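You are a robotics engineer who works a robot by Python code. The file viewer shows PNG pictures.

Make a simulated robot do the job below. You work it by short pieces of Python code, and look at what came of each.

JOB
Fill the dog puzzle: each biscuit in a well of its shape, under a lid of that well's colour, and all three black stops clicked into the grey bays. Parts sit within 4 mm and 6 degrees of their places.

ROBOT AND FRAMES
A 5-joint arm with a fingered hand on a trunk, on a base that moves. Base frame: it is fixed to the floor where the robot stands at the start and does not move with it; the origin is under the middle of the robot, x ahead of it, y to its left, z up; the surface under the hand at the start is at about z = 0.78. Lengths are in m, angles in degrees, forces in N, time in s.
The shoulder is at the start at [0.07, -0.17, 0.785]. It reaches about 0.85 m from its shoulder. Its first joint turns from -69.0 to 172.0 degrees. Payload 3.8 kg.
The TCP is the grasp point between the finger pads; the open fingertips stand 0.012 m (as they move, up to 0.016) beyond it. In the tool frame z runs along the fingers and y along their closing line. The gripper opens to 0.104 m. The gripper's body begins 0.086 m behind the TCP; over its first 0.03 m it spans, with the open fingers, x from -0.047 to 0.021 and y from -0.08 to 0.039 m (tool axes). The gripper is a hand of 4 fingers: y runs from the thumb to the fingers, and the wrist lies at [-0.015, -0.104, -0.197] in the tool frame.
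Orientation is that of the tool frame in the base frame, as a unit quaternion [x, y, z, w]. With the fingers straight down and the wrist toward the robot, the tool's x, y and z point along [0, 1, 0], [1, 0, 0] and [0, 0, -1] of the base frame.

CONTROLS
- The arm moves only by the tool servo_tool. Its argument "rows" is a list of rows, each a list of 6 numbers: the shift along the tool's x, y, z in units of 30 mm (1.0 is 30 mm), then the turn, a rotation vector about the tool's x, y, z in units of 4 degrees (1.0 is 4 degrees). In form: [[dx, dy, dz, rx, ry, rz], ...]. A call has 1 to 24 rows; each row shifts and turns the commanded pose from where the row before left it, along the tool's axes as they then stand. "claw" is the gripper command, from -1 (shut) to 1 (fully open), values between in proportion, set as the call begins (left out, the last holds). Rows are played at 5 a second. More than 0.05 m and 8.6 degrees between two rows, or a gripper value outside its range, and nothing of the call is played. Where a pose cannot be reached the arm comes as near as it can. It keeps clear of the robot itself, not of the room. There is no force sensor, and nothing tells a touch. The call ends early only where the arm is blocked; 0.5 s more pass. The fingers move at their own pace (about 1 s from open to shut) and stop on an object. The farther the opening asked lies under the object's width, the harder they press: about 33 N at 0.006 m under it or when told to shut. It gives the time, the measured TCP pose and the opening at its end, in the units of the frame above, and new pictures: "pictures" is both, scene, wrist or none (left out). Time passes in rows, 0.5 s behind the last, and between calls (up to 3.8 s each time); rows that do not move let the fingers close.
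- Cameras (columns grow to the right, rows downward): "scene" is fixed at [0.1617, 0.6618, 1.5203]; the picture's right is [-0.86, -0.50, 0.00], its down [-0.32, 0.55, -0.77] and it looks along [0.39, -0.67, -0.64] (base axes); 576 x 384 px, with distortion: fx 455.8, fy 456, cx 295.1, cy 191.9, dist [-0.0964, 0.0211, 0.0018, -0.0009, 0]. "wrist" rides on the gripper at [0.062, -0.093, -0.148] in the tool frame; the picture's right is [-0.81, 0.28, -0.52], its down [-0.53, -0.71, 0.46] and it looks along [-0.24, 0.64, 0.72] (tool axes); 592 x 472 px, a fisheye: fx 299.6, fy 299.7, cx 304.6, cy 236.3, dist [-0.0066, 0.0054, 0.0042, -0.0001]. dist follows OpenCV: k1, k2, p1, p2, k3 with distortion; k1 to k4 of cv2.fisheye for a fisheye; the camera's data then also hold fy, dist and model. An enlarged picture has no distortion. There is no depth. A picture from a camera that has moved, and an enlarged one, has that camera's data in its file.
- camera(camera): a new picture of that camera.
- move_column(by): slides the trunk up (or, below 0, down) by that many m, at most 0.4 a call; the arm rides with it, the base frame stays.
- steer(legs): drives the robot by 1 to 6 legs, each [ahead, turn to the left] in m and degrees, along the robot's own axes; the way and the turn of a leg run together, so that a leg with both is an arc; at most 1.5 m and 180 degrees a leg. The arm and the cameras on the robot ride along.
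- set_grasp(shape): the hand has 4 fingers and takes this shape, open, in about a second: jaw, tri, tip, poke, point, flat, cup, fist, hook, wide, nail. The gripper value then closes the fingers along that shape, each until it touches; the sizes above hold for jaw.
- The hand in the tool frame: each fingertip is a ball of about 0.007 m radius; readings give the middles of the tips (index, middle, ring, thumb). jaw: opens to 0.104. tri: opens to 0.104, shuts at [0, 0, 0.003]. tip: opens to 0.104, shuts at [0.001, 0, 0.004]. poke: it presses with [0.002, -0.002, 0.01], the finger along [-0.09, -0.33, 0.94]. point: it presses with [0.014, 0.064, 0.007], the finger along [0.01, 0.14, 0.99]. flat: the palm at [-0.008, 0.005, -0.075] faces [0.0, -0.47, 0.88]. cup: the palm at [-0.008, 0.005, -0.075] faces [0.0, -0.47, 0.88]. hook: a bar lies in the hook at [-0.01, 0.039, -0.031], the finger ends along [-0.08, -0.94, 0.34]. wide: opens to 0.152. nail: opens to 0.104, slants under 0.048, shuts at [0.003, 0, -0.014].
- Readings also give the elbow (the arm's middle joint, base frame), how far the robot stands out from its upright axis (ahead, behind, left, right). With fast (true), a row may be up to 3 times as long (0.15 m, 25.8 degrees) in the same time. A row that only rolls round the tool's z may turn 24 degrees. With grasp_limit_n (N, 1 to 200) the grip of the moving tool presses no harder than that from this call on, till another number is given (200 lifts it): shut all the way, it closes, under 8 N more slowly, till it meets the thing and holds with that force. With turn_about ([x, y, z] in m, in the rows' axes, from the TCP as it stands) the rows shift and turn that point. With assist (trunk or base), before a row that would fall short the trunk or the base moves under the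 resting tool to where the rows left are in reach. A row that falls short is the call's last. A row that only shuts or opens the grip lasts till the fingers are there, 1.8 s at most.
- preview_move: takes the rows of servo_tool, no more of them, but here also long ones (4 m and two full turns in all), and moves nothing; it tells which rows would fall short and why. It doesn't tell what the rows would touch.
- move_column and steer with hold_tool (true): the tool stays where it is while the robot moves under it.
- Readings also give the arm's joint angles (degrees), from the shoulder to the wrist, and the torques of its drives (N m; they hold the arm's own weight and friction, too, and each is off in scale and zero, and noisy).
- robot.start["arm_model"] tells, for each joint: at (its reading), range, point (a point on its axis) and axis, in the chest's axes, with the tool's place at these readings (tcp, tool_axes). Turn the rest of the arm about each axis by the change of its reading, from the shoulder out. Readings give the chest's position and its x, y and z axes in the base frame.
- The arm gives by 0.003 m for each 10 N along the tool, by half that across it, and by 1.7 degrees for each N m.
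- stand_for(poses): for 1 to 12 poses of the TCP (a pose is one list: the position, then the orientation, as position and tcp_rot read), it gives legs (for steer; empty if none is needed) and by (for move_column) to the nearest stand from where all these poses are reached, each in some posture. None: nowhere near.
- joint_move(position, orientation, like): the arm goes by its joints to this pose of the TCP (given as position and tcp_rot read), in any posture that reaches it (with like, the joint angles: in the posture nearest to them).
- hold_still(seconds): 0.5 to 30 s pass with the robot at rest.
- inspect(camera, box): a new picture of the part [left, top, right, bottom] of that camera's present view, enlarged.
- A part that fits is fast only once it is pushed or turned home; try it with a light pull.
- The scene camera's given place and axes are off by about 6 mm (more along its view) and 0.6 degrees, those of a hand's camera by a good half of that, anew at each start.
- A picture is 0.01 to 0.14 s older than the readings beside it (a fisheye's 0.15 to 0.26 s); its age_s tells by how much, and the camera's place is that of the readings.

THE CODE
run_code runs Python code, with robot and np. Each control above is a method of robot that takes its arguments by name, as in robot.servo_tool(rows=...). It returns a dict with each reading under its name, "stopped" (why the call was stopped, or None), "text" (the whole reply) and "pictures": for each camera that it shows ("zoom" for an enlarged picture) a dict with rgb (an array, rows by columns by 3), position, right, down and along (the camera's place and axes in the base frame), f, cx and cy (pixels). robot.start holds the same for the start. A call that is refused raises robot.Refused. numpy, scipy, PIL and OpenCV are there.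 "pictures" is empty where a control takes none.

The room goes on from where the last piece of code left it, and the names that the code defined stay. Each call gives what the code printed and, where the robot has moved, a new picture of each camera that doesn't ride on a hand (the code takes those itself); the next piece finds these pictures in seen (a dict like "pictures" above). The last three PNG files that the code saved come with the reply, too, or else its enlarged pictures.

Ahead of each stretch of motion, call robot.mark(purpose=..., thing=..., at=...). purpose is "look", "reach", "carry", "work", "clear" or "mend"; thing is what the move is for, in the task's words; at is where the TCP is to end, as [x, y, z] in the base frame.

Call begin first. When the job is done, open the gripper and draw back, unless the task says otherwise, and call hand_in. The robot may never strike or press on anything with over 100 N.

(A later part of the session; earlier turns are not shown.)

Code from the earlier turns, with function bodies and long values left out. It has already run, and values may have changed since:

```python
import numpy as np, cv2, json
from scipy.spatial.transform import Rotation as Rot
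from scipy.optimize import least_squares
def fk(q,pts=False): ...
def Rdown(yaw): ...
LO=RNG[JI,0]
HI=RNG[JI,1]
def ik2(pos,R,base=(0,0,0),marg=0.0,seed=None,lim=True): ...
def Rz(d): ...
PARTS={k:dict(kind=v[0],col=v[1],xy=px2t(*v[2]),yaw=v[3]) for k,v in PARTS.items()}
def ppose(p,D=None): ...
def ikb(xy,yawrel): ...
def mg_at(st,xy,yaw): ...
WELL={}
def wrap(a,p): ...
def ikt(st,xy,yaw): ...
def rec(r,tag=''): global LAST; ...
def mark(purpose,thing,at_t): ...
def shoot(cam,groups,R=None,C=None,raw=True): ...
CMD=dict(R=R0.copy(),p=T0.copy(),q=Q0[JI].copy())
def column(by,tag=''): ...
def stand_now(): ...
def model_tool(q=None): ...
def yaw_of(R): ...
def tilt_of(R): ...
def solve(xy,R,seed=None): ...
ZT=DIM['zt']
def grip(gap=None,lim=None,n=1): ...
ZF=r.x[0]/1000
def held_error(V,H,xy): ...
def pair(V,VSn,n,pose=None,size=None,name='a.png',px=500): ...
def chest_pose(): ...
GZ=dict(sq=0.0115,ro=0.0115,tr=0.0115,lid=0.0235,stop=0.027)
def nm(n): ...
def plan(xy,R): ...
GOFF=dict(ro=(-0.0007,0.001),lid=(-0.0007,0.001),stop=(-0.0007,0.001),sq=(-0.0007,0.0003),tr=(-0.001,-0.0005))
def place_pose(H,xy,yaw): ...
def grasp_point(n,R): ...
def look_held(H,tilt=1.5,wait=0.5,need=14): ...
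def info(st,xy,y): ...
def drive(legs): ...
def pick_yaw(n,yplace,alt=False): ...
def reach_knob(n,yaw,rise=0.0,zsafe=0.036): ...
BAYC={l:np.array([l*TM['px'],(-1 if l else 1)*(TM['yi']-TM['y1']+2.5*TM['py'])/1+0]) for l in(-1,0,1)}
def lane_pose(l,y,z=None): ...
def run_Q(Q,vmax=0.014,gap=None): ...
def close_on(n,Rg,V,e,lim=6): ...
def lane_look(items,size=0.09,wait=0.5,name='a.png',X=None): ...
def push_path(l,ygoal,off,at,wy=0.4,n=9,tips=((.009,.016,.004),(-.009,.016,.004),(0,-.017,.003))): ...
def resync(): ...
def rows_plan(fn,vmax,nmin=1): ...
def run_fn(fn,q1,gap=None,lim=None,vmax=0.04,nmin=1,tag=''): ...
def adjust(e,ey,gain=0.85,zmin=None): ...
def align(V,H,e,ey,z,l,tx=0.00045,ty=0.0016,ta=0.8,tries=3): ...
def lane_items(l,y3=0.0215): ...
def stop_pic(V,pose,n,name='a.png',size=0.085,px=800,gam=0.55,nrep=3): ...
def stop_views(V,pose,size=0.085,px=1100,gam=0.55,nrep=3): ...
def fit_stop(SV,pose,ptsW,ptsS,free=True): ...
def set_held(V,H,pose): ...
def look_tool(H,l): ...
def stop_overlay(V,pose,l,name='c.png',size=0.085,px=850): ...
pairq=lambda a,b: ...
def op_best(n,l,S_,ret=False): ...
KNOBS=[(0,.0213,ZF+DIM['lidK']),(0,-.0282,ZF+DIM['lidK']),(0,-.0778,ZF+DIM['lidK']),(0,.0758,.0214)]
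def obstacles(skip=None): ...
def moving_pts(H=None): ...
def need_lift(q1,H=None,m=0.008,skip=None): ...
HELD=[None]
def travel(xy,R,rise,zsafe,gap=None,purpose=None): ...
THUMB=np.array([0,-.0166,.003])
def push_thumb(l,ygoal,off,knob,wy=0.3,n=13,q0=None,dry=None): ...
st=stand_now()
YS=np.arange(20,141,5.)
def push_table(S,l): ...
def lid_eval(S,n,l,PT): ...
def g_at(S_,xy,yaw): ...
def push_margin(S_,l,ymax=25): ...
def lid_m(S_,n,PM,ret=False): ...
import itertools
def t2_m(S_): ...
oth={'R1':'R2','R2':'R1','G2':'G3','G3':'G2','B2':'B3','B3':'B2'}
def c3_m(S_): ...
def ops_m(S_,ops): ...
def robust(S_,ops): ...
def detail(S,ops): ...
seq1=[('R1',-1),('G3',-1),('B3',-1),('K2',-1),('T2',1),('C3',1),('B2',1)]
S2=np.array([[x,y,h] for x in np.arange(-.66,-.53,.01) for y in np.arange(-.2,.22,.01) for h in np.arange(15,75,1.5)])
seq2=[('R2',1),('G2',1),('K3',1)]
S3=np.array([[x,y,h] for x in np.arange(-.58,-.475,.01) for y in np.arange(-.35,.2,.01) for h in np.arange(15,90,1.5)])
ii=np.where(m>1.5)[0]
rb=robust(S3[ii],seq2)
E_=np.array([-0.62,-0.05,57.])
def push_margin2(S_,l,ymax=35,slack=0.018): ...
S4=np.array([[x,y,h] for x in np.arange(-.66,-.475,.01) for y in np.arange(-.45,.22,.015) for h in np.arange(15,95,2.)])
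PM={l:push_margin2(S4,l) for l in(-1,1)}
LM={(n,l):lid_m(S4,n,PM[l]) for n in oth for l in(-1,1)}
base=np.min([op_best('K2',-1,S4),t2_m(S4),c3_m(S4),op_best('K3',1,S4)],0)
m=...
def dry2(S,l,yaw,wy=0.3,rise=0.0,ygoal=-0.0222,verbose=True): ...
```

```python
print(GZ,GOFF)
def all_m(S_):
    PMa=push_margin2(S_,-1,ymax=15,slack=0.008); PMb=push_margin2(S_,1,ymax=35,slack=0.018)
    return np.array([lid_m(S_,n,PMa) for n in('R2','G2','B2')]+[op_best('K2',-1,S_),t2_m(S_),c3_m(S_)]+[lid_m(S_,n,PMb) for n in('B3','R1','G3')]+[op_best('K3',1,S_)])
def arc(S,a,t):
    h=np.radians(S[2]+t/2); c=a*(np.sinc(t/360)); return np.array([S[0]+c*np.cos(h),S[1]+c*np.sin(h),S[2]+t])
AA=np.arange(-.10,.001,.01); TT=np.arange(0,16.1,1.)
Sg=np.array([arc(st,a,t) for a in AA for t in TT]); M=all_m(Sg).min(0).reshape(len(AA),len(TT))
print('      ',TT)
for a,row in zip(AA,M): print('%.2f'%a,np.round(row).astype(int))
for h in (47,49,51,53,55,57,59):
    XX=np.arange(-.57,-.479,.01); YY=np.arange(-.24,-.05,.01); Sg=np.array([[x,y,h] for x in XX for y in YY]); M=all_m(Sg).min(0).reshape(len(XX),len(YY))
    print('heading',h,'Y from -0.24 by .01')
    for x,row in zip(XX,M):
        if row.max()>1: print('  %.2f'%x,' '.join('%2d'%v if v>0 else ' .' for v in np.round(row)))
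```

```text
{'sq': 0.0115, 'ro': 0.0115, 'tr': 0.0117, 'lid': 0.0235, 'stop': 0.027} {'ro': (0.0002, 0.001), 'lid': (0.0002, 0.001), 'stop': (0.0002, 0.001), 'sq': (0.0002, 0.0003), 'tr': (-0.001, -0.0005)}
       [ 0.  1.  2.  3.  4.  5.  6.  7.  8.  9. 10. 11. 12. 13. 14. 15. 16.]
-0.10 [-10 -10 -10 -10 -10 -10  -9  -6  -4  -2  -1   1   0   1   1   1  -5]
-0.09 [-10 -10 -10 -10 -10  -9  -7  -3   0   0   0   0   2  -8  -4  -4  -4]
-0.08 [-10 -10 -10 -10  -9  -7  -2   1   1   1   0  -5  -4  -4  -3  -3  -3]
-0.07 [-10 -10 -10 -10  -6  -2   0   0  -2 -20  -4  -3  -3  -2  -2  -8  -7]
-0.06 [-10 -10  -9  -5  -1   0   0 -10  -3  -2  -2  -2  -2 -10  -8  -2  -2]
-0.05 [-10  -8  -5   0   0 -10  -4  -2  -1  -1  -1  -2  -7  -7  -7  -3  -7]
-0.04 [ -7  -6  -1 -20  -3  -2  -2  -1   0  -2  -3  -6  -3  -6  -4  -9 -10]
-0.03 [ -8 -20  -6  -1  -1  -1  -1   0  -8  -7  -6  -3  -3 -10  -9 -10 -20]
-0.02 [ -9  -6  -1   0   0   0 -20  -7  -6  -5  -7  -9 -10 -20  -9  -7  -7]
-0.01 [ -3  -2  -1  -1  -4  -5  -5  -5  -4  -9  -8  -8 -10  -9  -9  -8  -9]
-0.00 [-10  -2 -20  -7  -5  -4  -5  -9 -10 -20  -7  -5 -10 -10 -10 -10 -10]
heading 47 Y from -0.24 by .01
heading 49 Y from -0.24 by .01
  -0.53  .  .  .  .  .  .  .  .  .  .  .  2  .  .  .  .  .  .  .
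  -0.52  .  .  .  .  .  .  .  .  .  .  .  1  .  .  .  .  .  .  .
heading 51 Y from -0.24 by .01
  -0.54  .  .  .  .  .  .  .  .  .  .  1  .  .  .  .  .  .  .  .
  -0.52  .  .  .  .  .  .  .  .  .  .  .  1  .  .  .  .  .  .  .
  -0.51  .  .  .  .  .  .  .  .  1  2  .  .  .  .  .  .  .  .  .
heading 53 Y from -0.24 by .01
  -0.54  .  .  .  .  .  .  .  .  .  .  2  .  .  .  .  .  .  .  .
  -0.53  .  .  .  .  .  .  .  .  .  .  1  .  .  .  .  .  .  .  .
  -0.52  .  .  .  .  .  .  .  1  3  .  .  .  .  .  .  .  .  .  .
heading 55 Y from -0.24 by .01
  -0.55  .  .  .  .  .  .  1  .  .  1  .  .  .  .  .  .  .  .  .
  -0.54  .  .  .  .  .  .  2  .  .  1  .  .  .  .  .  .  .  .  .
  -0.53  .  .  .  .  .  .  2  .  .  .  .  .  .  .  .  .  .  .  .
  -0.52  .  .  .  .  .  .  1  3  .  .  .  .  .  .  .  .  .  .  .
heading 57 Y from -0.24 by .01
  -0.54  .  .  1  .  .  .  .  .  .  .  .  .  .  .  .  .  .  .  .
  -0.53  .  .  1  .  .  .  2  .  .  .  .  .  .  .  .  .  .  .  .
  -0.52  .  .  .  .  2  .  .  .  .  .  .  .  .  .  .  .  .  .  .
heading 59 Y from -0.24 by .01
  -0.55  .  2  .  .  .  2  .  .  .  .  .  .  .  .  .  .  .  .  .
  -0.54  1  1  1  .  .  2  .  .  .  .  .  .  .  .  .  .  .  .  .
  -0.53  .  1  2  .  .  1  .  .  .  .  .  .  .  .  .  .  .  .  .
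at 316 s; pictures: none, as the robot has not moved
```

```python
def exact_m(S,verbose=False):
    S=np.array(S,float); out={}
    ys=np.arange(20,46,2.5); qa,ga,ma=ikt(S,np.tile(BAYC[-1],(len(ys),1)),ys)
    ye=np.arange(15,66,1.); qb,gb,mb=ikt(S,np.tile(BAYC[-1]+[0,.053],(len(ye),1)),ye)
    pm=np.array([max([min(ma[i],mb[j]+2) for j in range(len(ye)) if abs(ga[i]-gb[j])<0.012 and abs(ye[j]-ys[i])<16 and abs(qa[i]-qb[j]).max()<50]+[-20]) for i in range(len(ys))])
    for n in('R2','G2','B2'):
        d=wrap(90-PARTS[n]['yaw'],180); q,g,m=ikt(S,np.tile(PARTS[n]['xy'],(len(ys),1)),ys-d); mm=np.minimum(m,pm); i=mm.argmax(); out[n]=(round(ys[i]-d),float(ys[i]),round(float(m[i])),round(float(pm[i])))
    ys=np.arange(60,126,2.5); qa,ga,ma=ikt(S,np.tile(BAYC[1],(len(ys),1)),ys); ma2=ikt(S,np.tile(BAYC[-1],(len(ys),1)),ys)[2]
    for n,mp in(('K2',ma2),('B3',ma),('R1',ma),('G3',ma)):
        d=wrap(90-PARTS[n]['yaw'],180); m=ikt(S,np.tile(PARTS[n]['xy'],(len(ys),1)),ys-d)[2]; i=np.minimum(m,mp).argmax(); out[n]=(round(ys[i]-d),float(ys[i]),round(float(m[i])),round(float(mp[i])))
    out['T2']=(0,120,round(float(ikt(S,PARTS['T2']['xy'],.5)[2][0])),round(float(ikt(S,WELL[(1,3)]['xy'],120)[2][0])))
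    if verbose: print(np.round(S,3),out)
    return min(min(v[2:]) for v in out.values()),min(out,key=lambda k:min(out[k][2:]))
for h in (51,53,55,57):
    XX=np.arange(-.56,-.489,.01); YY=np.arange(-.22,-.09,.01); print('heading',h,'Y',np.round(YY,2))
    for x in XX: print('  %.2f'%x,' '.join('%3d%s'%(max(v[0],-9),v[1]) for v in [exact_m([x,y,h]) for y in YY]))
```

```text
heading 51 Y [-0.22 -0.21 -0.2  -0.19 -0.18 -0.17 -0.16 -0.15 -0.14 -0.13 -0.12 -0.11 -0.1 ]
  -0.56  -9T2  -9T2  -9T2  -9T2  -9T2  -2T2   0T2   1T2   3T2   4R2   3B2   2B2   2R2
  -0.55  -9T2  -9T2  -9T2  -9T2  -2T2  -1T2   1T2   2T2   4T2   5R2   4R2   3R2   2B2
  -0.54  -9T2  -9T2  -9T2  -9T2  -1T2   1T2   2T2   4T2   5T2   5R2   5R2   3B2   2B2
  -0.53  -9T2  -9T2  -9T2  -2T2   0T2   2T2   4T2   5T2   6R2   5R2   4R2   4R2   2B2
  -0.52  -9T2  -9T2  -9T2  -1T2   1T2   3T2   4G2   3G2   3G2   4R2  -9T2  -9T2   3R2
  -0.51  -9T2  -9T2  -2R2   1T2   2R2   3R2   3R2  -9T2   3R2   3R2  -9T2   2R2   1R2
  -0.50  -9T2  -9T2  -3R2   0R2   0R2   1R2  -9T2  -9T2   1R2  -1G2  -9T2   0R2   0R2
  -0.49  -9T2  -8R2  -5R2  -2R2  -2R2  -2R2  -2R2  -1R2  -9T2  -9T2  -9T2  -9T2  -9T2
heading 53 Y [-0.22 -0.21 -0.2  -0.19 -0.18 -0.17 -0.16 -0.15 -0.14 -0.13 -0.12 -0.11 -0.1 ]
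  -0.56  -9T2  -9T2  -9T2  -4T2  -2T2   0T2   1T2   3T2   4B2   3B2   2B2   1B2   0B2
  -0.55  -9T2  -9T2  -4T2  -2T2  -1T2   1T2   3T2   4T2   5R2   4R2   3R2   2B2   1B2
  -0.54  -9T2  -5T2  -3T2  -1T2   1T2   2T2   4T2   6R2   5R2   4B2   3B2   3R2   1B2
  -0.53  -9T2  -4T2  -2T2  -9T2   2T2   4T2   6G2   6R2   5R2   4R2   4R2   2R2   0B2
  -0.52  -9T2  -3T2  -1T2   1T2   4T2   4G2   5R2  -9T2   4R2   4R2   3R2   2B2   1B2
  -0.51  -2R2  -2T2   1T2   3R2  -9T2  -9T2  -9T2  -9T2  -9T2  -9T2   1R2   1R2   1R2
  -0.50  -4R2  -1R2   1R2   1R2   1R2   1R2   2R2   2R2  -9T2  -9T2  -9T2  -9T2  -9T2
  -0.49  -5R2  -3R2  -1R2  -1R2  -2R2  -1R2  -9T2  -9T2  -9T2  -9T2  -9T2  -9T2  -9T2
heading 55 Y [-0.22 -0.21 -0.2  -0.19 -0.18 -0.17 -0.16 -0.15 -0.14 -0.13 -0.12 -0.11 -0.1 ]
  -0.56  -9T2  -6T2  -4T2  -2T2   0T2   1T2   3T2   4R2   3R2   2B2   1B2   0B2  -2B2
  -0.55  -7T2  -5T2  -3T2  -1T2   1T2   3T2   5R2   5R2   4R2   2B2   2R2   0B2  -1B2
  -0.54  -6T2  -4T2  -2T2   0T2   2T2   4T2   5R2   4R2   4R2   3R2   1B2   1R2  -1R2
  -0.53  -5T2  -2T2   0T2   2T2   4T2   6T2   6R2   5R2   4R2   3R2   1B2  -9R2   7R1
  -0.52  -4T2  -1T2  -9T2  -9T2   6R2   5R2   5R2   5R2   4R2   4R2   2B2   7R1   2B2
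  -0.51  -2T2   0T2   3R2   3R2   2G2   4R2   3R2   3R2  -9T2  -9T2  -9T2  -9T2  -9T2
  -0.50  -1T2   2R2   2R2   1R2   1R2  -9T2  -9T2  -9T2  -9T2  -9T2  -9T2  -9T2  -9T2
  -0.49  -1R2   0R2   0R2  -1R2  -9T2  -9T2  -9T2  -9T2  -9T2  -9T2  -9T2  -9T2  -9T2
heading 57 Y [-0.22 -0.21 -0.2  -0.19 -0.18 -0.17 -0.16 -0.15 -0.14 -0.13 -0.12 -0.11 -0.1 ]
  -0.56  -6T2  -4T2  -2T2   0T2   1T2   3T2   4R2   3R2   2B2   1B2  -1B2  -2B2  -9R2
  -0.55  -5T2  -3T2  -1T2   1T2   3T2   4R2   4R2  -9T2  -9T2   1B2   0B2  -2R2  -9R2
  -0.54  -4T2  -2T2   0T2   3T2   5T2   5R2   4R2  -9T2  -9T2   2R2   0B2   7R1  -9R2
  -0.53  -9T2   0T2   2T2   5T2   6R2   6R2   5R2   4B2   2B2   1B2   7R1   4B2  -9R2
  -0.52   7R2   5G2   5G2   5G2   5R2   5R2   5R2   4R2  -9T2  -9T2  -9T2  -9T2  -9T2
  -0.51   3G2   4R2   3G2   3G2   4R2  -9T2  -9T2  -9T2  -9T2  -9T2  -9T2  -9T2  -9T2
  -0.50   3R2   2R2   1G2  -9T2  -9T2  -9T2  -9T2  -9T2  -9T2  -9T2  -9T2  -9T2  -9T2
  -0.49   1R2   1R2  -9T2  -9T2  -9T2  -9T2  -9T2  -9T2  -9T2  -9T2  -9T2  -9T2  -9T2
at 316 s; pictures: none, as the robot has not moved
```

```python
for a,t in((-.055,7.3),(-.06,7),(-.05,7.),(-.06,8)):
    exact_m(arc(st,a,t),True)
S=arc(st,-.057,7.2); print(S)
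for y in(25,30,35,40): print('bay-1',info(S,BAYC[-1],y)); dry2(S,-1,y,rise=0.003)
for n in('R2','G2','B2'):
    d=wrap(90-PARTS[n]['yaw'],180)
    for y in(25,30,35,40): print(n,y,info(S,PARTS[n]['xy'],y-d))
for n,l,ys in(('K2',-1,(90,100,110,120)),('B3',1,(90,100,110,120)),('R1',1,(100,110,120)),('G3',1,(100,110,120)),('K3',1,(45,55,65,75))):
    d=wrap(90-PARTS[n]['yaw'],180)
    for y in ys: print(n,info(S,PARTS[n]['xy'],y-d),'->',info(S,BAYC[l],y))
for y in (100,110,120): dry2(S,1,y,rise=0.003)
for y in(-5,0,5): print('T2',info(S,PARTS['T2']['xy'],y),'->',info(S,WELL[(1,3)]['xy'],y+120))
for y in(25,35,45): print('C3',info(S,PARTS['C3']['xy'],y),'->',info(S,WELL[(1,2)]['xy'],y+50))
```

```text
[-0.529 -0.16  53.958] {'R2': (85, 37.5, 11, 6), 'G2': (67, 37.5, 17, 6), 'B2': (20, 37.5, 8, 6), 'K2': (-29, 60.0, 39, 13), 'B3': (7, 70.0, 14, 14), 'R1': (42, 125.0, 10, 11), 'G3': (32, 105.0, 26, 13), 'T2': (0, 120, 7, 18)}
[-0.532 -0.164 53.658] {'R2': (83, 35.0, 12, 6), 'G2': (65, 35.0, 17, 6), 'B2': (20, 37.5, 7, 6), 'K2': (-29, 60.0, 40, 13), 'B3': (10, 72.5, 20, 15), 'R1': (42, 125.0, 10, 11), 'G3': (29, 102.5, 28, 14), 'T2': (0, 120, 5, 19)}
[-0.526 -0.157 53.658] {'R2': (85, 37.5, 11, 6), 'G2': (67, 37.5, 17, 6), 'B2': (20, 37.5, 8, 6), 'K2': (-29, 60.0, 38, 13), 'B3': (5, 67.5, 17, 14), 'R1': (42, 125.0, 11, 10), 'G3': (32, 105.0, 26, 13), 'T2': (0, 120, 8, 17)}
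[-0.532 -0.165 54.658] {'R2': (83, 35.0, 12, 6), 'G2': (65, 35.0, 16, 6), 'B2': (20, 37.5, 8, 6), 'K2': (-29, 60.0, 39, 13), 'B3': (7, 70.0, 17, 14), 'R1': (42, 125.0, 10, 10), 'G3': (32, 105.0, 27, 13), 'T2': (0, 120, 7, 17)}
[-0.5301 -0.162  53.8579]
bay-1   25.0 q=[-72, 131, 135, -68, 157] g=0.402 grad=1.3 m=-6
  l -1 yaw 25 m -6 -> 38.3 tilt [-2.   6.6] max lean 6.9 q [-72 131 135 -68 157] [-65 134 126 -44 149] knob [12.3 -6.5  5.4]
bay-1   30.0 q=[-64, 120, 138, -64, 141] g=0.381 grad=0.5 m=2
  l -1 yaw 30 m 2 -> 34.7 tilt [ 0.9 -0.2] max lean 0.9 q [-64 120 138 -64 141] [-64 133 133 -58 150] knob [13.  -7.6  6.3]
bay-1   35.0 q=[-59, 112, 138, -60, 128] g=0.376 grad=0.6 m=6
  l -1 yaw 35 m 6 -> 37.2 tilt [ 0.5 -0.1] max lean 0.5 q [-59 112 138 -60 128] [-62 131 133 -56 146] knob [12.6 -7.1  6.1]
bay-1   40.0 q=[-56, 106, 137, -56, 117] g=0.377 grad=0.8 m=7
  l -1 yaw 40 m 7 -> 38.6 tilt [-0.3  0.1] max lean 0.5 q [-56 106 137 -56 117] [-62 132 133 -55 144] knob [12.3 -6.7  5.9]
R2 25   73.0 q=[-54, 94, 55, 47, 79] g=0.368 grad=1.5 m=12
R2 30   78.0 q=[-54, 96, 52, 52, 76] g=0.355 grad=1.6 m=12
R2 35   83.0 q=[-54, 97, 49, 58, 74] g=0.340 grad=1.8 m=12
R2 40   88.0 q=[-55, 99, 47, 63, 71] g=0.324 grad=2.0 m=11
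G2 25   54.6 q=[-53, 123, 81, 10, 123] g=0.301 grad=1.1 m=13
G2 30   59.6 q=[-51, 123, 79, 15, 118] g=0.287 grad=1.3 m=15
G2 35   64.6 q=[-49, 122, 77, 21, 114] g=0.273 grad=1.4 m=17
G2 40   69.6 q=[-41, 143, 12, 94, 132] g=-0.138 grad=1.6 m=-5
B2 25    7.9 q=[-69, 104, 98, -35, 145] g=0.463 grad=0.1 m=-3
B2 30   12.9 q=[-64, 98, 98, -32, 134] g=0.459 grad=0.4 m=2
B2 35   17.9 q=[-60, 94, 97, -28, 124] g=0.459 grad=0.5 m=6
B2 40   22.9 q=[-57, 90, 96, -24, 116] g=0.461 grad=0.6 m=9
K2    0.5 q=[-41, 52, 90, -38, 93] g=0.572 grad=6.4 m=25 ->   90.0 q=[-55, 99, 118, -7, 70] g=0.416 grad=0.9 m=11
K2   10.5 q=[-40, 51, 85, -27, 83] g=0.587 grad=5.3 m=26 ->  100.0 q=[-56, 103, 114, 2, 65] g=0.415 grad=0.8 m=10
K2   20.5 q=[-44, 55, 86, -19, 81] g=0.572 grad=1.8 m=22 ->  110.0 q=[-57, 107, 111, 10, 60] g=0.411 grad=0.8 m=9
K2   30.5 q=[-47, 59, 85, -11, 77] g=0.561 grad=1.1 m=19 ->  120.0 q=[-58, 111, 108, 18, 55] g=0.406 grad=0.8 m=8
B3   27.4 q=[-43, 51, 105, -35, 71] g=0.544 grad=3.6 m=23 ->   90.0 q=[-52, 107, 95, 17, 78] g=0.383 grad=0.9 m=14
B3   37.4 q=[-48, 59, 106, -28, 72] g=0.526 grad=1.5 m=18 ->  100.0 q=[-53, 110, 91, 26, 72] g=0.372 grad=1.0 m=13
B3   47.4 q=[-51, 65, 105, -19, 70] g=0.519 grad=1.0 m=15 ->  110.0 q=[-53, 113, 87, 35, 66] g=0.360 grad=1.1 m=13
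B3   57.4 q=[-54, 69, 103, -11, 67] g=0.512 grad=0.8 m=12 ->  120.0 q=[-54, 116, 84, 44, 60] g=0.347 grad=1.2 m=12
R1   17.2 q=[-72, 120, 86, -20, 153] g=0.431 grad=0.3 m=-6 ->  100.0 q=[-53, 110, 91, 26, 72] g=0.372 grad=1.0 m=13
R1   27.2 q=[-63, 113, 87, -14, 135] g=0.406 grad=0.5 m=3 ->  110.0 q=[-53, 113, 87, 35, 66] g=0.360 grad=1.1 m=13
R1   37.2 q=[-57, 108, 85, -6, 122] g=0.393 grad=0.7 m=9 ->  120.0 q=[-54, 116, 84, 44, 60] g=0.347 grad=1.2 m=12
G3   26.7 q=[-33, 36, 70, -7, 55] g=0.667 grad=2.4 m=-99 ->  100.0 q=[-53, 110, 91, 26, 72] g=0.372 grad=1.0 m=13
G3   36.7 q=[-45, 47, 84, -8, 60] g=0.607 grad=1.2 m=21 ->  110.0 q=[-53, 113, 87, 35, 66] g=0.360 grad=1.1 m=13
G3   46.7 q=[-50, 54, 87, -2, 60] g=0.580 grad=0.8 m=16 ->  120.0 q=[-54, 116, 84, 44, 60] g=0.347 grad=1.2 m=12
K3   42.9 q=[-45, 36, 94, -16, 45] g=0.617 grad=1.5 m=21 ->   45.0 q=[-55, 108, 110, -26, 115] g=0.400 grad=0.6 m=11
K3   52.9 q=[-52, 48, 103, -14, 49] g=0.568 grad=0.9 m=14 ->   55.0 q=[-53, 105, 107, -16, 104] g=0.399 grad=0.7 m=13
K3   62.9 q=[-57, 56, 106, -9, 49] g=0.546 grad=0.7 m=9 ->   65.0 q=[-52, 104, 104, -7, 95] g=0.398 grad=0.8 m=14
K3   72.9 q=[-60, 63, 106, -3, 47] g=0.532 grad=0.6 m=6 ->   75.0 q=[-52, 104, 100, 3, 88] g=0.394 grad=0.9 m=14
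  l 1 yaw 100 m 13 -> 71.4 tilt [-7.6 -1.1] max lean 7.7 q [-53 110  91  26  72] [-56 124 102  -4 107] knob [ 5.1 -1.4  3.9]
  l 1 yaw 110 m 13 -> 84.5 tilt [-6.6 -3.3] max lean 7.4 q [-53 113  87  35  66] [-53 122 100   5  94] knob [ 1.6 -0.6  4.2]
  l 1 yaw 120 m 12 -> 99.6 tilt [-4.5 -5.2] max lean 6.9 q [-54 116  84  44  60] [-52 121  97  16  81] knob [-2.5 -0.8  4.8]
T2   -5.0 q=[-68, 89, 100, -41, 141] g=0.491 grad=87.7 m=-2 ->  115.0 q=[-48, 121, 88, 40, 72] g=0.297 grad=1.6 m=18
T2    0.0 q=[-60, 80, 98, -37, 126] g=0.500 grad=0.9 m=6 ->  120.0 q=[-48, 123, 86, 45, 69] g=0.288 grad=1.8 m=18
T2    5.0 q=[-54, 73, 94, -32, 113] g=0.513 grad=1.3 m=12 ->  125.0 q=[-48, 124, 84, 50, 66] g=0.278 grad=1.9 m=18
C3   25.0 q=[-60, 101, 105, -32, 125] g=0.438 grad=0.4 m=6 ->   75.0 q=[-46, 125, 103, 2, 109] g=0.302 grad=1.1 m=20
C3   35.0 q=[-56, 95, 102, -23, 110] g=0.440 grad=0.7 m=10 ->   85.0 q=[-44, 124, 100, 12, 101] g=0.286 grad=1.4 m=22
C3   45.0 q=[-54, 92, 99, -14, 99] g=0.442 grad=0.7 m=12 ->   95.0 q=[-43, 125, 96, 23, 94] g=0.266 grad=1.7 m=22
at 316 s; pictures: none, as the robot has not moved
```

```python
mark('reach','red lid',np.r_[PARTS['R2']['xy'],ZT+GZ['lid']])
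V=drive([[-0.055,7.3]]); st=stand_now(); exact_m(st,True)
```

```text
steer None 317.4
stand [-0.5288 -0.1602 53.827 ]
vs commanded (chest frame): mm [ 1.7 -0.7  0.6] deg [ 0.3  -0.21  0.14] dq [ 0.1 -0.1 -0.1  0.3 -0. ]
cam fit wrist n 700 tray 521 ['B2', 'B3', 'G3', 'K2', 'K3', 'R2'] res 0.113 shift [-1.54 -0.04  0.18 -0.27 -0.13 -0.06] sd [0.23 0.16 0.24 0.03 0.04 0.02]
tool [  -4.  -232.8   56.4] yaw 78.56 tilt [ 0.07 -0.02] | vs model [0.4 0.1 0.6] [ 0.07 -0.01  0.09] | vs reading [-1.1 -0.8 -0. ]
[-0.529 -0.16  53.827] {'R2': (85, 37.5, 11, 6), 'G2': (67, 37.5, 17, 6), 'B2': (20, 37.5, 8, 6), 'K2': (-29, 60.0, 39, 13), 'B3': (7, 70.0, 16, 14), 'R1': (42, 125.0, 10, 11), 'G3': (32, 105.0, 26, 13), 'T2': (0, 120, 7, 18)}
at 319 s; pictures: scene, 1752_zoom.png, 1753_zoom.png, 1754_zoom.png
```

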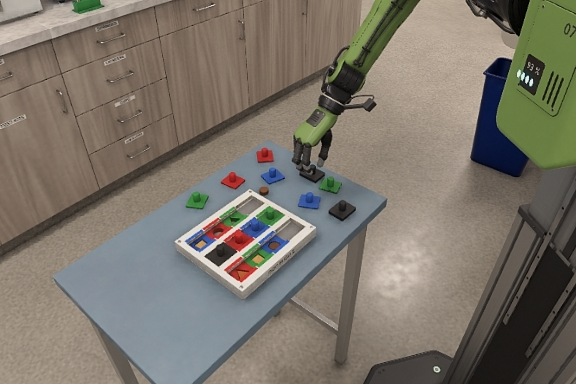

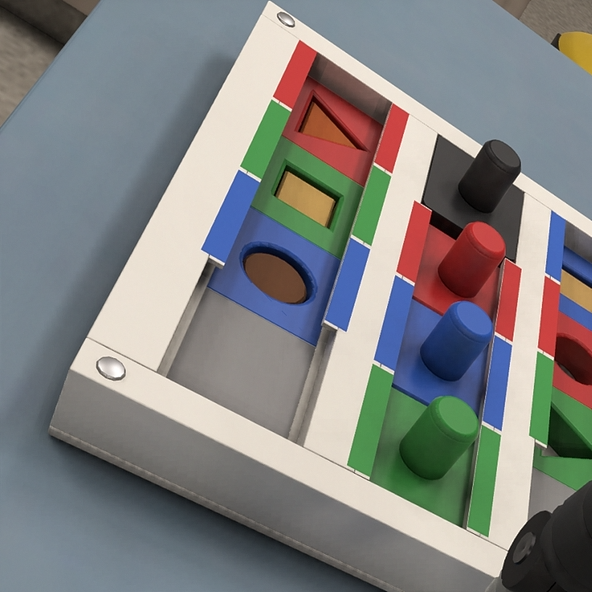

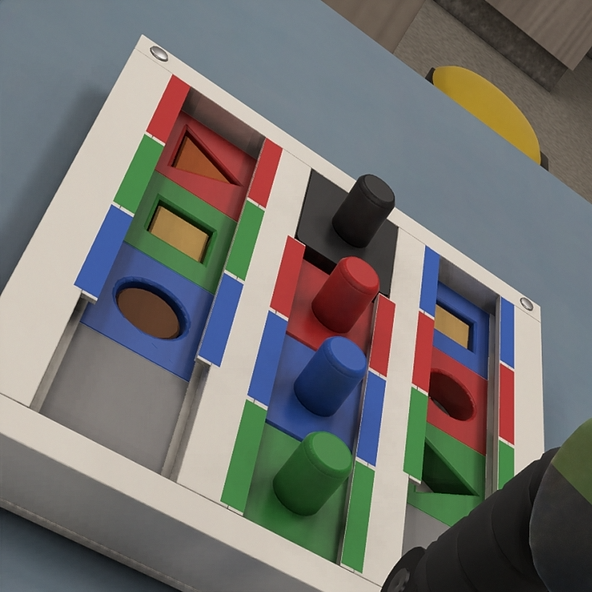

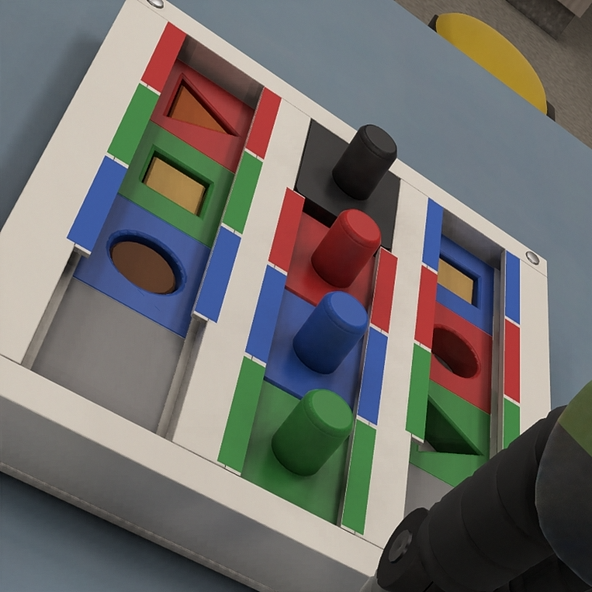

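```python
yp=pick_yaw('R2',37); print(yp)
Rg,V,e,dz=reach_knob('R2',yp)
pair(V,shoot('scene',[(V['pt'],96)],raw=False),'R2',ppose(PARTS['R2']))
```

```text
84.98644945127268
grip: t 318.8 gap 0.0223 tips [[0.0093, 0.0188, 0.0034], [-0.0082, 0.0201, 0.0039], [-0.0252, -0.0068, -0.055], [-0.0006, -0.0215, 0.0037]] None
cam fit wrist n 703 tray 577 ['B2', 'B3', 'C3', 'G2', 'G3', 'K2', 'K3', 'R1'] res 0.134 shift [-1.24  0.21  0.41 -0.03  0.11  0.02] sd [0.44 0.24 0.36 0.04 0.06 0.02]
tool [ 194.8 -269.6  226.9] yaw 84.89 tilt [0.2  0.12] | vs model [ 0.6 -0.1 -0.4] [ 0.2   0.12 -0.1 ] | vs reading [-1.6  0.2  0.2]
   R2 wrist [94] moved [-0.41  0.09  0.23] res 0.09
to go [-0.9  0.2] in tool axes [0.9 0.2]
cam fit wrist n 753 tray 414 ['B2', 'B3', 'C3', 'G2', 'G3', 'K2', 'K3', 'R1'] res 0.096 shift [-0.82 -0.75 -0.13  0.01 -0.17 -0.02] sd [0.2  0.14 0.24 0.03 0.04 0.03]
tool [ 194.4 -269.2   -2.6] yaw 84.85 tilt [ 0.12 -0.05] | vs model [0.3 0.2 0.9] [ 0.11 -0.05 -0.13] | vs reading [-0.3 -0.8  0.1]
   R2 wrist [56] moved [-0.04  0.15  0.18] res 0.03
to go [-0.1 -0. ] in tool axes [ 0.1 -0.1]
dz -1.3 [[0.0093, 0.0188, 0.0034], [-0.0082, 0.0201, 0.0039], [-0.0252, -0.0068, -0.055], [-0.0006, -0.0215, 0.0037]]
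at 325 s; pictures: scene, a.png
```

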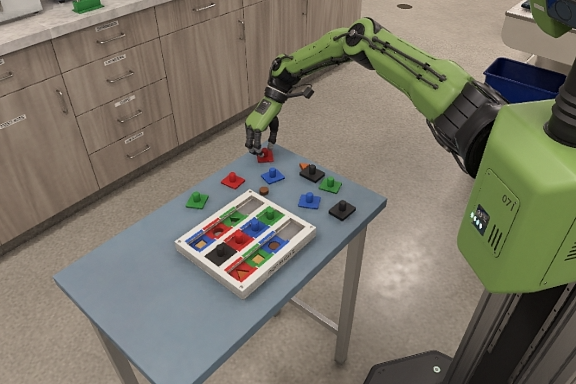

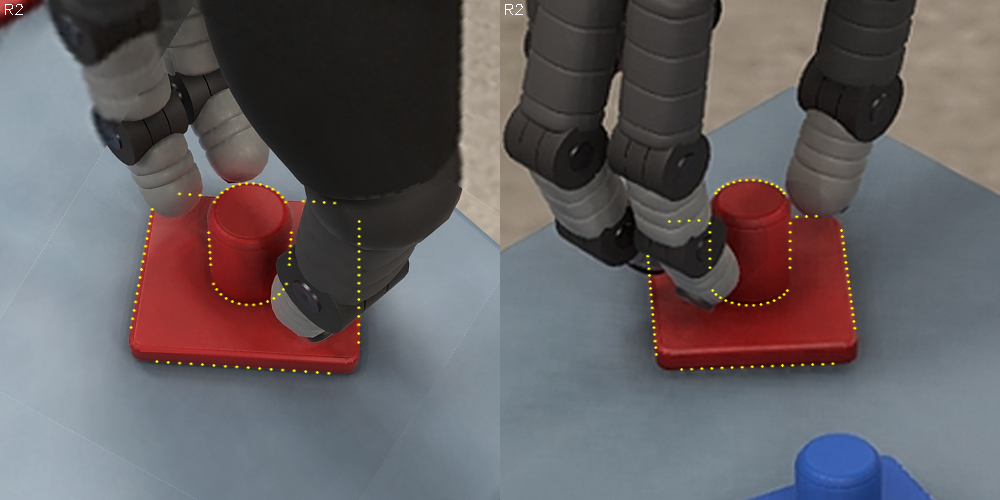

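```python
V,H=close_on('R2',Rg,V,e,lim=6); HELD[0]=H
R_,p_=place_pose(H,BAYC[-1],37); q_,z_=plan(p_[:2],R_); print('place yaw',yaw_of(R_),'tilt',tilt_of(R_),'q',np.round(q_),'z',z_,'p',p_,'need',need_lift(q_,H))
```

```text
grip: t 325.8 gap 0.0105 tips [[0.0087, 0.0131, 0.0035], [-0.009, 0.0121, 0.0028], [-0.0254, -0.0073, -0.0564], [-0.0003, -0.014, 0.0026]] None
cam fit wrist n 755 tray 420 ['B2', 'B3', 'C3', 'G2', 'G3', 'K2', 'K3', 'R1'] res 0.093 shift [-0.76 -0.68 -0.41 -0.04 -0.2  -0.04] sd [0.21 0.14 0.24 0.03 0.03 0.03]
tool [ 194.7 -269.4   -2.9] yaw 84.83 tilt [ 0.07 -0.09] | vs model [0.6 0.1 0.6] [ 0.07 -0.08 -0.16] | vs reading [-0.2 -0.8 -0.2]
gap 0.0107 [[0.0087, 0.0131, 0.0035], [-0.0088, 0.0115, 0.0043], [-0.0003, -0.014, 0.0026]]
held R2 n [49, 56] good 102 res 0.041 t [-0.15  0.87 23.98] change [-0.79 -0.16 -0.56  1.24 -0.75 -5.2 ] sd [0.09 0.11 0.15 0.44 0.5  0.29]
place yaw 31.447279434713845 tilt [0. 0.] q [-62. 117. 139. -63. 136.] z -0.044295256521302 p [-0.0629 -0.076   0.024 ] need 0.13681618712720253
at 326 s; pictures: scene, a.png
```

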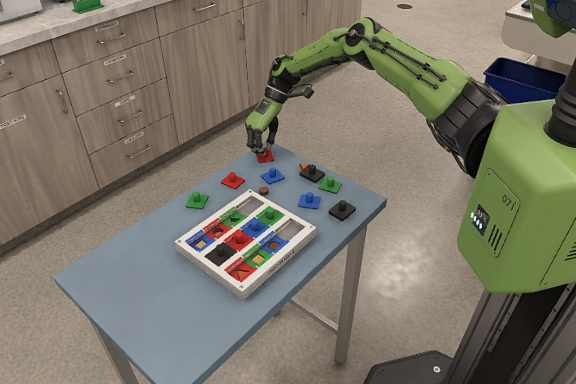

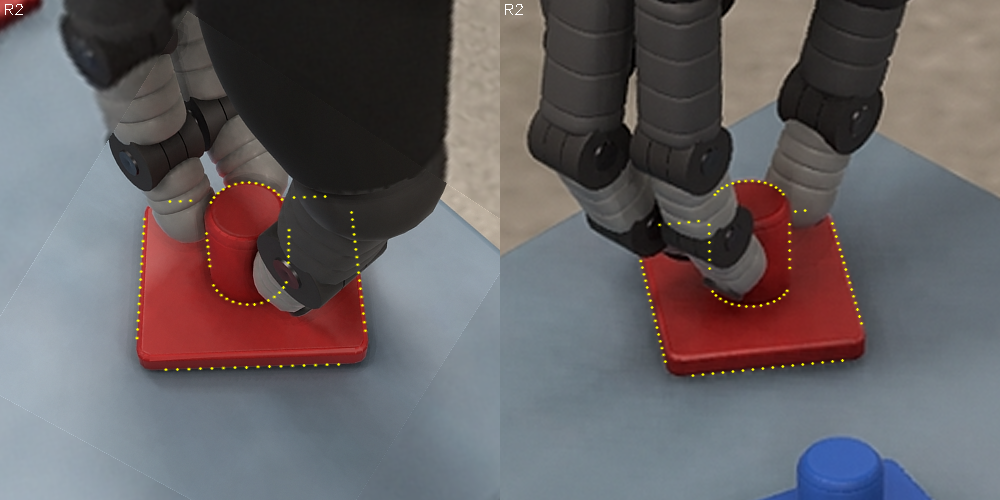

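```python
def over_bay(H,l,yaw,zb=0.007):
    n=H['n']; R,p=place_pose(H,BAYC[l],yaw); print('yaw %.1f'%yaw_of(R)); mark('carry',nm(n),p+[0,0,ZF])
    z=travel(p[:2],R,0.03,p[2]+zb)
    if z>p[2]+zb+0.006: column(p[2]+zb-z)
    V,H=look_held(H); HELD[0]=H; e,ey,z=held_error(V,H,BAYC[l]); return V,H,e,ey,z
V,H,e,ey,z=over_bay(H,-1,37,zb=0.007)
print(np.round(CMD['q'],1),LAST['joint angles'],LAST['finger_gap'])
```

```text
yaw 31.4
cam fit wrist n 588 tray 419 ['B2', 'B3', 'G3', 'K2', 'K3'] res 0.088 shift [-0.86 -0.5   0.72 -0.22 -0.01  0.03] sd [0.16 0.27 0.24 0.04 0.06 0.04]
tool [-63.9 -76.3  30.7] yaw 31.44 tilt [-0.07  0.05] | vs model [-0.7 -0.2  0. ] [-0.07  0.06 -0.  ] | vs reading [-0.8 -1.   0.7]
held R2 n [49, 55] good 100 res 0.036 t [-0.04  1.2  24.1 ] change [ 0.12  0.33  0.12 -0.2  -0.15 -0.81] sd [0.13 0.18 0.23 0.53 0.56 0.34]
part [-62.91 -75.68   6.64] to go [ 0.85 -0.01] yaw -0.80 tilt [0.5 1.4]
[-61.9 116.6 138.6 -63.5 135.6] [-61.8, 116.3, 0.0, 138.7, 0.0, -63.5, 135.3] 0.0093
at 334 s; pictures: scene, a.png
```

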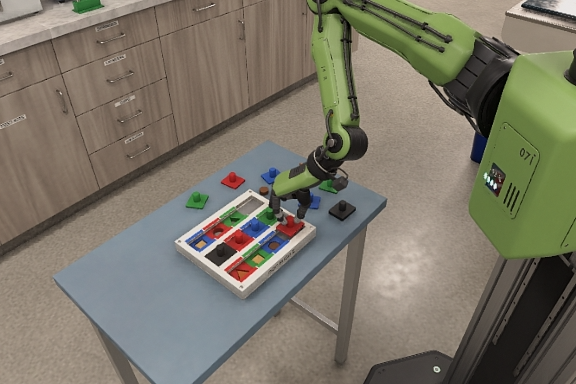

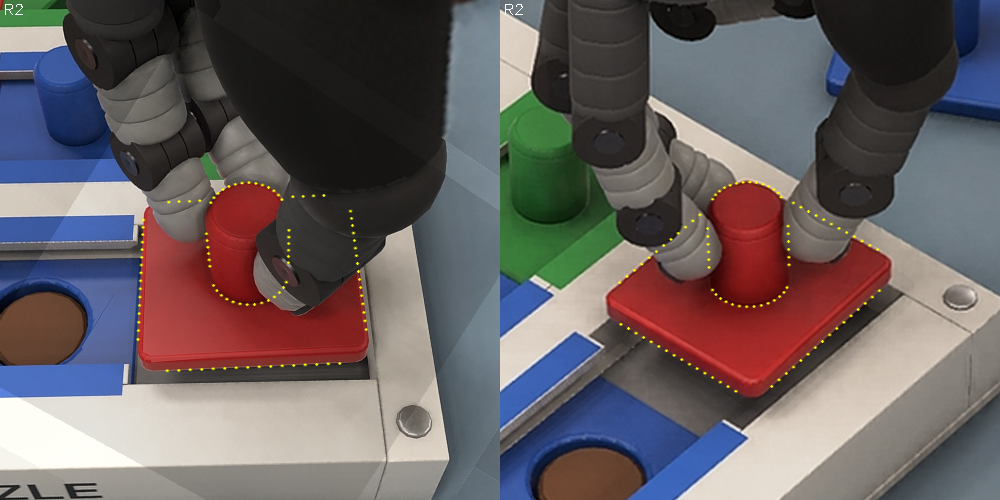

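```python
V,H,e,ey,z=align(V,H,e,ey,z,-1,tries=1); HELD[0]=H; print(np.round(CMD['q'],1))
```

```text
cam fit wrist n 585 tray 414 ['B2', 'B3', 'G3', 'K2', 'K3'] res 0.078 shift [-1.01  0.72  0.77 -0.15  0.07  0.  ] sd [0.14 0.24 0.2  0.03 0.05 0.03]
tool [-63.6 -76.3  29.7] yaw 30.74 tilt [0.   0.13] | vs model [-1.1 -0.2  0.5] [-0.    0.14  0.1 ] | vs reading [-1.2  0.3  0.6]
held R2 n [49, 54] good 99 res 0.019 t [-0.14  1.33 24.35] change [-0.1   0.13  0.25  0.04 -0.01 -0.06] sd [0.11 0.17 0.22 0.49 0.51 0.31]
part [-62.4  -75.74   5.37] to go [0.33 0.05] yaw -0.17 tilt [0.6 1.4]
[-62.7 117.9 138.4 -64.  137.7]
at 335 s; pictures: scene, a.png
```

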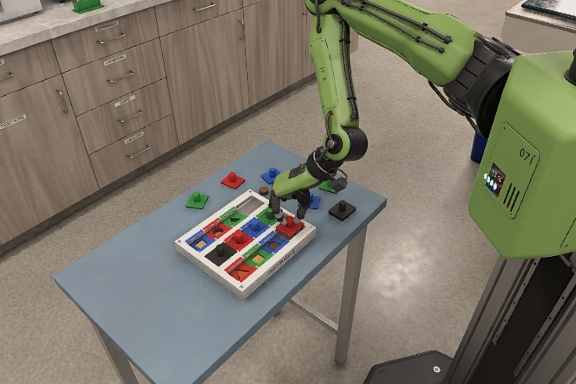

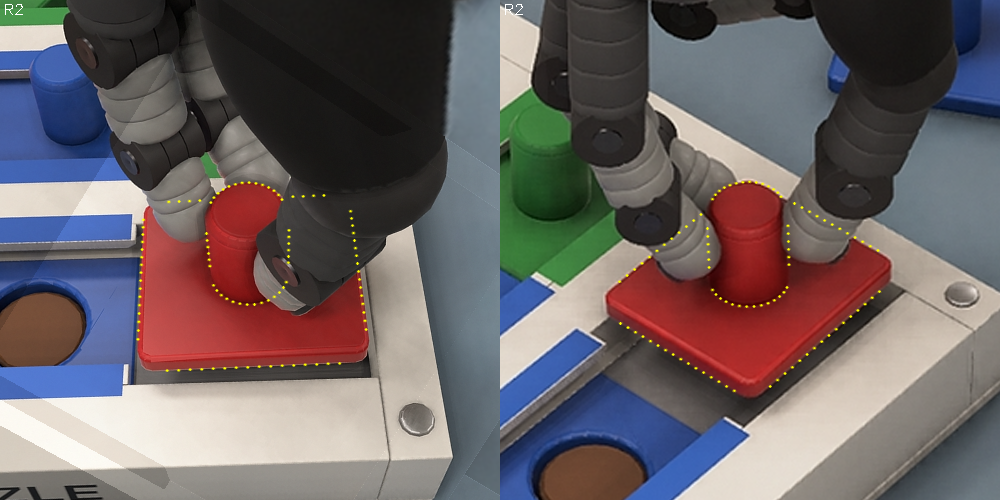

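```python
column(ZF+0.001-z)
V=lane_look([('lid',lane_pose(-1,BAYC[-1][1]))])
Q=push_thumb(-1,-0.0225,V['off'],BAYC[-1],wy=0.3)
```

```text
cam fit wrist n 550 tray 408 ['B3', 'G3', 'K2', 'K3'] res 0.081 shift [ 0.27  0.24  0.53 -0.18  0.07 -0.04] sd [0.13 0.23 0.2  0.03 0.05 0.03]
tool [-63.2 -76.4  14.7] yaw 30.70 tilt [-0.03  0.12] | vs model [-0.7 -0.3  0.4] [-0.03  0.13  0.06] | vs reading [ 0.1 -0.3  0.4]
force [0.6 1.7 0.6] gap 0.0093
push: yaw 30.6 -> 34.6 tilt [ 0.8 -0.2] q [-65. 133. 133. -58. 150.] rise 0.0 knob in tool [13.  -7.6  3.2]
at 336 s; pictures: scene, a.png
```

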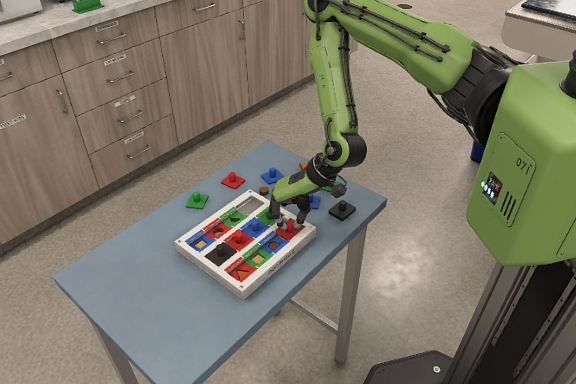

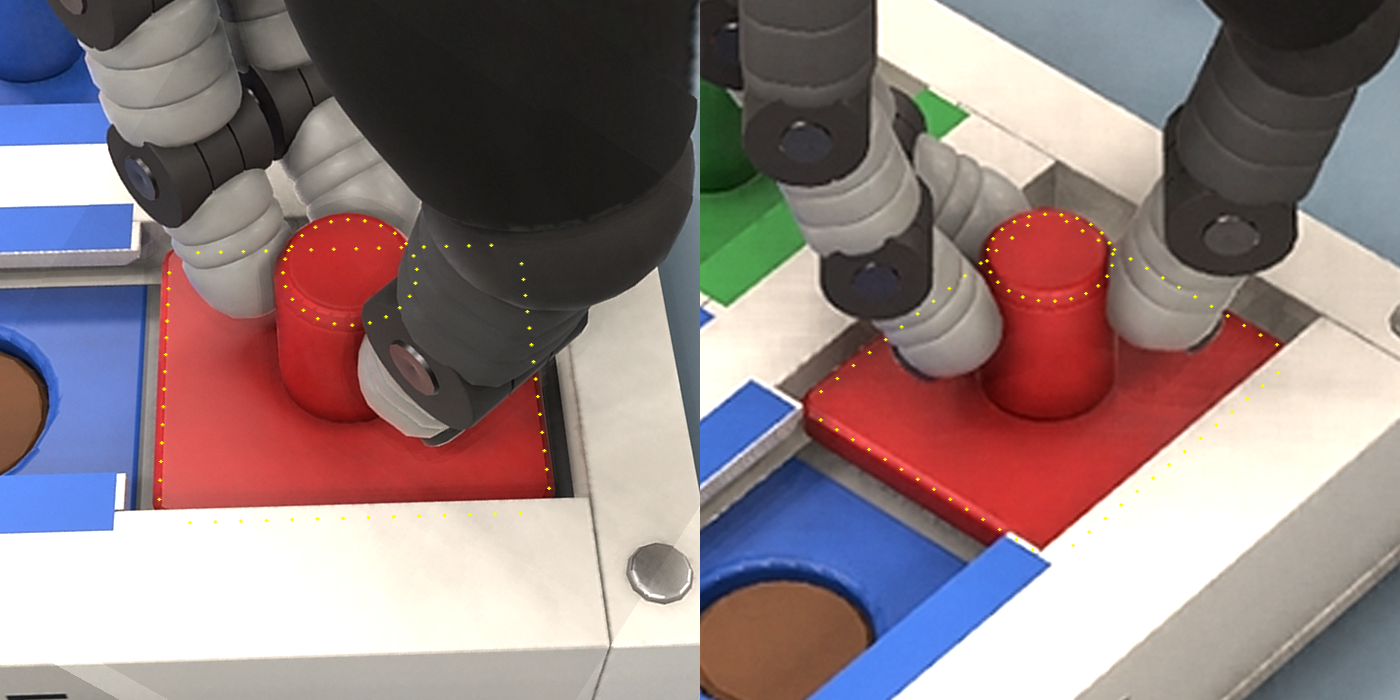

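```python
s_=np.linspace(0,1,len(Q)); QS=rows_plan(lambda u:np.array([np.interp(u,s_,Q[:,j]) for j in range(5)]),0.014); print(None if QS is None else len(QS)); assert QS is not None
mark('work','red lid',model_tool(Q[-1])[1])
grip(0.017); HELD[0]=None; run_Q(Q)
V=lane_look([('lid',lane_pose(-1,-0.0225))],size=0.13); print(LAST['fingertips'])
```

```text
6
grip: t 337.6 gap 0.0145 tips [[0.0085, 0.0153, 0.0045], [-0.0088, 0.0149, 0.0042], [-0.0242, -0.0061, -0.0583], [-0.0003, -0.0166, 0.0038]] None
cam fit wrist n 492 tray 385 ['B2', 'B3', 'C3', 'K2'] res 0.073 shift [-1.24  0.32  0.17  0.03 -0.   -0.  ] sd [0.12 0.14 0.16 0.03 0.05 0.02]
tool [-49.6 -28.7  14.3] yaw 34.55 tilt [ 0.65 -0.01] | vs model [-2.  -0.1 -0.2] [-0.14  0.16 -0.09] | vs reading [-1.2  0.4  0.2]
force [0.2 0.9 0.7] gap 0.0169
[[0.0085, 0.0153, 0.0045], [-0.0088, 0.0149, 0.0042], [-0.0251, -0.0074, -0.0551], [-0.0002, -0.0166, 0.0034]]
at 340 s; pictures: scene, a.png
```

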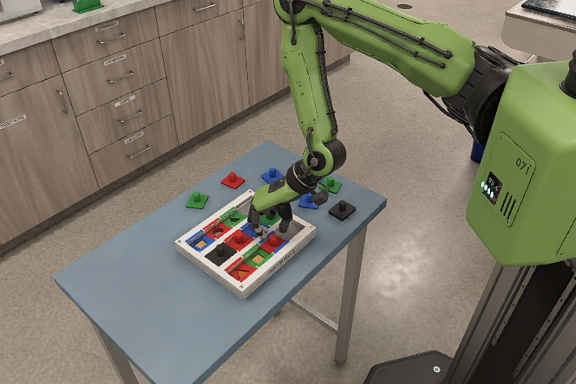

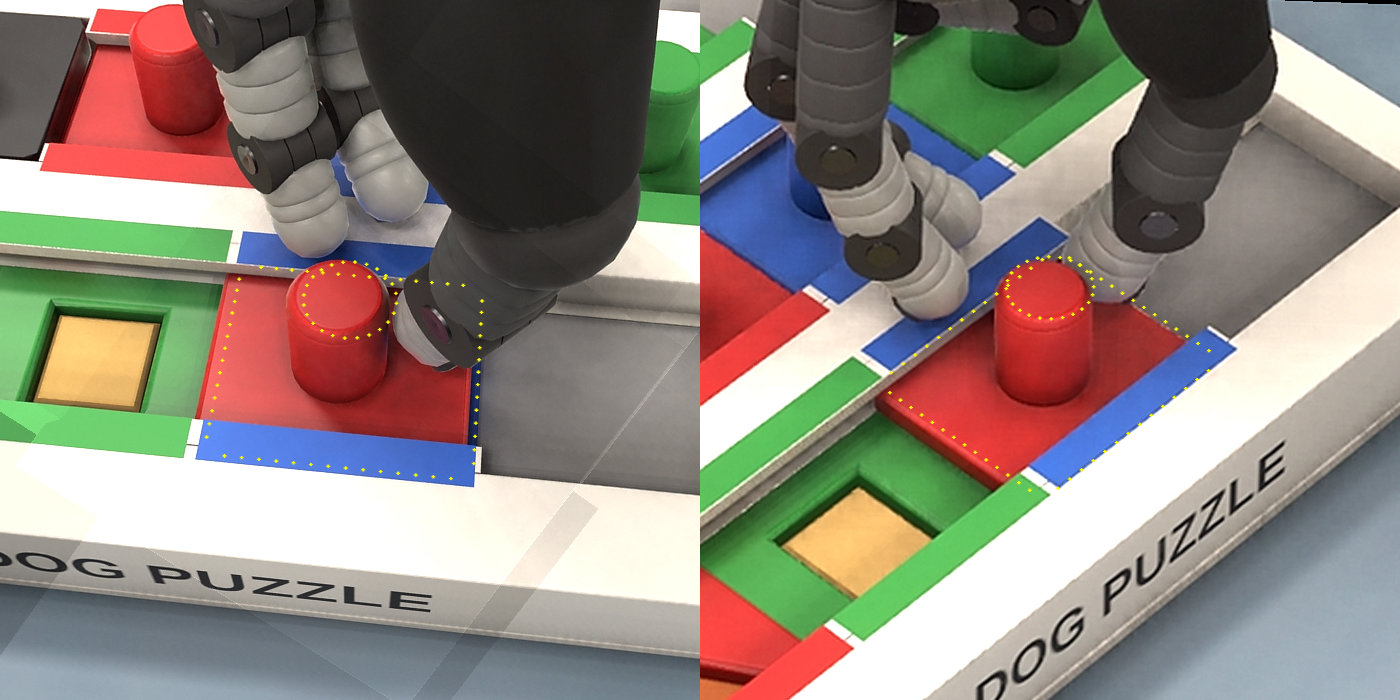

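```python
PARTS['R2']['lane']=-1; KNOBS.append((-0.062,-0.0207,0.0165))
yp=pick_yaw('G2',40.5); print(yp)
for y in (64,66,68,70,72): print(info(st,PARTS['G2']['xy'],y))
q_,z_=solve(PARTS['G2']['xy'],Rdown(64))
for y in (66,68,70,72):
    q_,z_=solve(PARTS['G2']['xy'],Rdown(y),seed=q_); print(y,np.round(q_),round(z_,3))
```

```text
70.05859128371713
  64.0 q=[-50, 122, 78, 20, 114] g=0.277 grad=1.4 m=16
  66.0 q=[-49, 122, 77, 22, 113] g=0.272 grad=1.5 m=17
  68.0 q=[-42, 144, 9, 95, 133] g=-0.144 grad=1.5 m=-8
  70.0 q=[-41, 143, 12, 94, 131] g=-0.139 grad=1.6 m=-5
  72.0 q=[-40, 143, 15, 93, 129] g=-0.133 grad=1.7 m=-2
66 [-49. 122.  77.  22. 113.] 0.121
68 [-48. 122.  76.  24. 111.] 0.127
70 [-48. 122.  75.  26. 110.] 0.133
72 [-47. 122.  74.  29. 108.] 0.14
at 340 s; pictures: none, as the robot has not moved
```

```python
def seed_for(xy_c,yrel):
    ys=yrel+np.array([0,-3,3,-6,6,-10,10.]); q,g,m=ikb(np.tile(xy_c,(len(ys),1)),ys); ok=np.where((m>0)&(g>0.15))[0]
    return q[ok[0]] if len(ok) else q[0]
def solve(xy,R,seed=None):
    Rc,pc=chest_pose(); z=0
    if np.ndim(R)==0: R=Rdown(R)
    for _ in range(2):
        p=Rc.T@(np.r_[xy[:2],z]-pc); Rr=Rc.T@R
        if seed is None: seed=seed_for(p[:2],yaw_of(Rr))
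        s=ik2(p,Rr,seed=seed,lim=False); assert s,'no ik'; q=s[0][:5]; seed=q; z=(pc+Rc@fk(q)[0])[2]
    assert (q>LO+1).all() and (q<HI-1).all(),('limits',q)
    return q,z
q_,z_=plan(grasp_point('G2',Rdown(yp)),Rdown(yp)); print(np.round(q_),z_,need_lift(q_)); assert q_[2]>60
mark('clear','red lid',model_tool()[1]+[0,0,.025])
Rg,V,e,dz=reach_knob('G2',yp,rise=0.023)
pair(V,shoot('scene',[(V['pt'],96)],raw=False),'G2',ppose(PARTS['G2']))
```

```text
[-48. 122.  75.  26. 109.] 0.1330239911169523 0.025551869999662996
grip: t 340.3 gap 0.0256 tips [[0.0096, 0.0196, 0.0035], [-0.0082, 0.0191, 0.0038], [-0.0251, -0.0074, -0.0551], [-0.0006, -0.0211, 0.0026]] None
cam fit wrist n 654 tray 507 ['B3', 'C3', 'R1'] res 0.041 shift [ 0.19 -1.67  0.17  0.13 -0.02 -0.02] sd [0.33 0.3  0.15 0.05 0.06 0.02]
tool [192.2 -21.4 158. ] yaw 69.91 tilt [0.02 0.1 ] | vs model [-0.3 -0.  -0.4] [ 0.02  0.11 -0.14] | vs reading [ 0.3 -1.4  0.4]
   G2 wrist [81] moved [ 0.21 -0.26 -0.08] res 0.04
to go [ 0.4 -0.3] in tool axes [-0.4 -0.1]
cam fit wrist n 381 tray 343 ['R1'] res 0.046 shift [-0.89  0.49  0.46  0.05 -0.05 -0.11] sd [0.17 0.17 0.16 0.06 0.06 0.03]
tool [192.  -21.1  -3.5] yaw 69.83 tilt [-0.07 -0.04] | vs model [-0.6  0.3  0.1] [-0.07 -0.03 -0.23] | vs reading [-0.6  0.4  0.6]
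   G2 wrist [52] moved [ 0.33 -0.38 -0.1 ] res 0.05
to go [ 0.8 -0.7] in tool axes [-0.9 -0.4]
dz -0.4 [[0.0096, 0.0196, 0.0035], [-0.0082, 0.0191, 0.0038], [-0.0251, -0.0074, -0.0551], [-0.0006, -0.0211, 0.0026]]
at 347 s; pictures: scene, a.png
```

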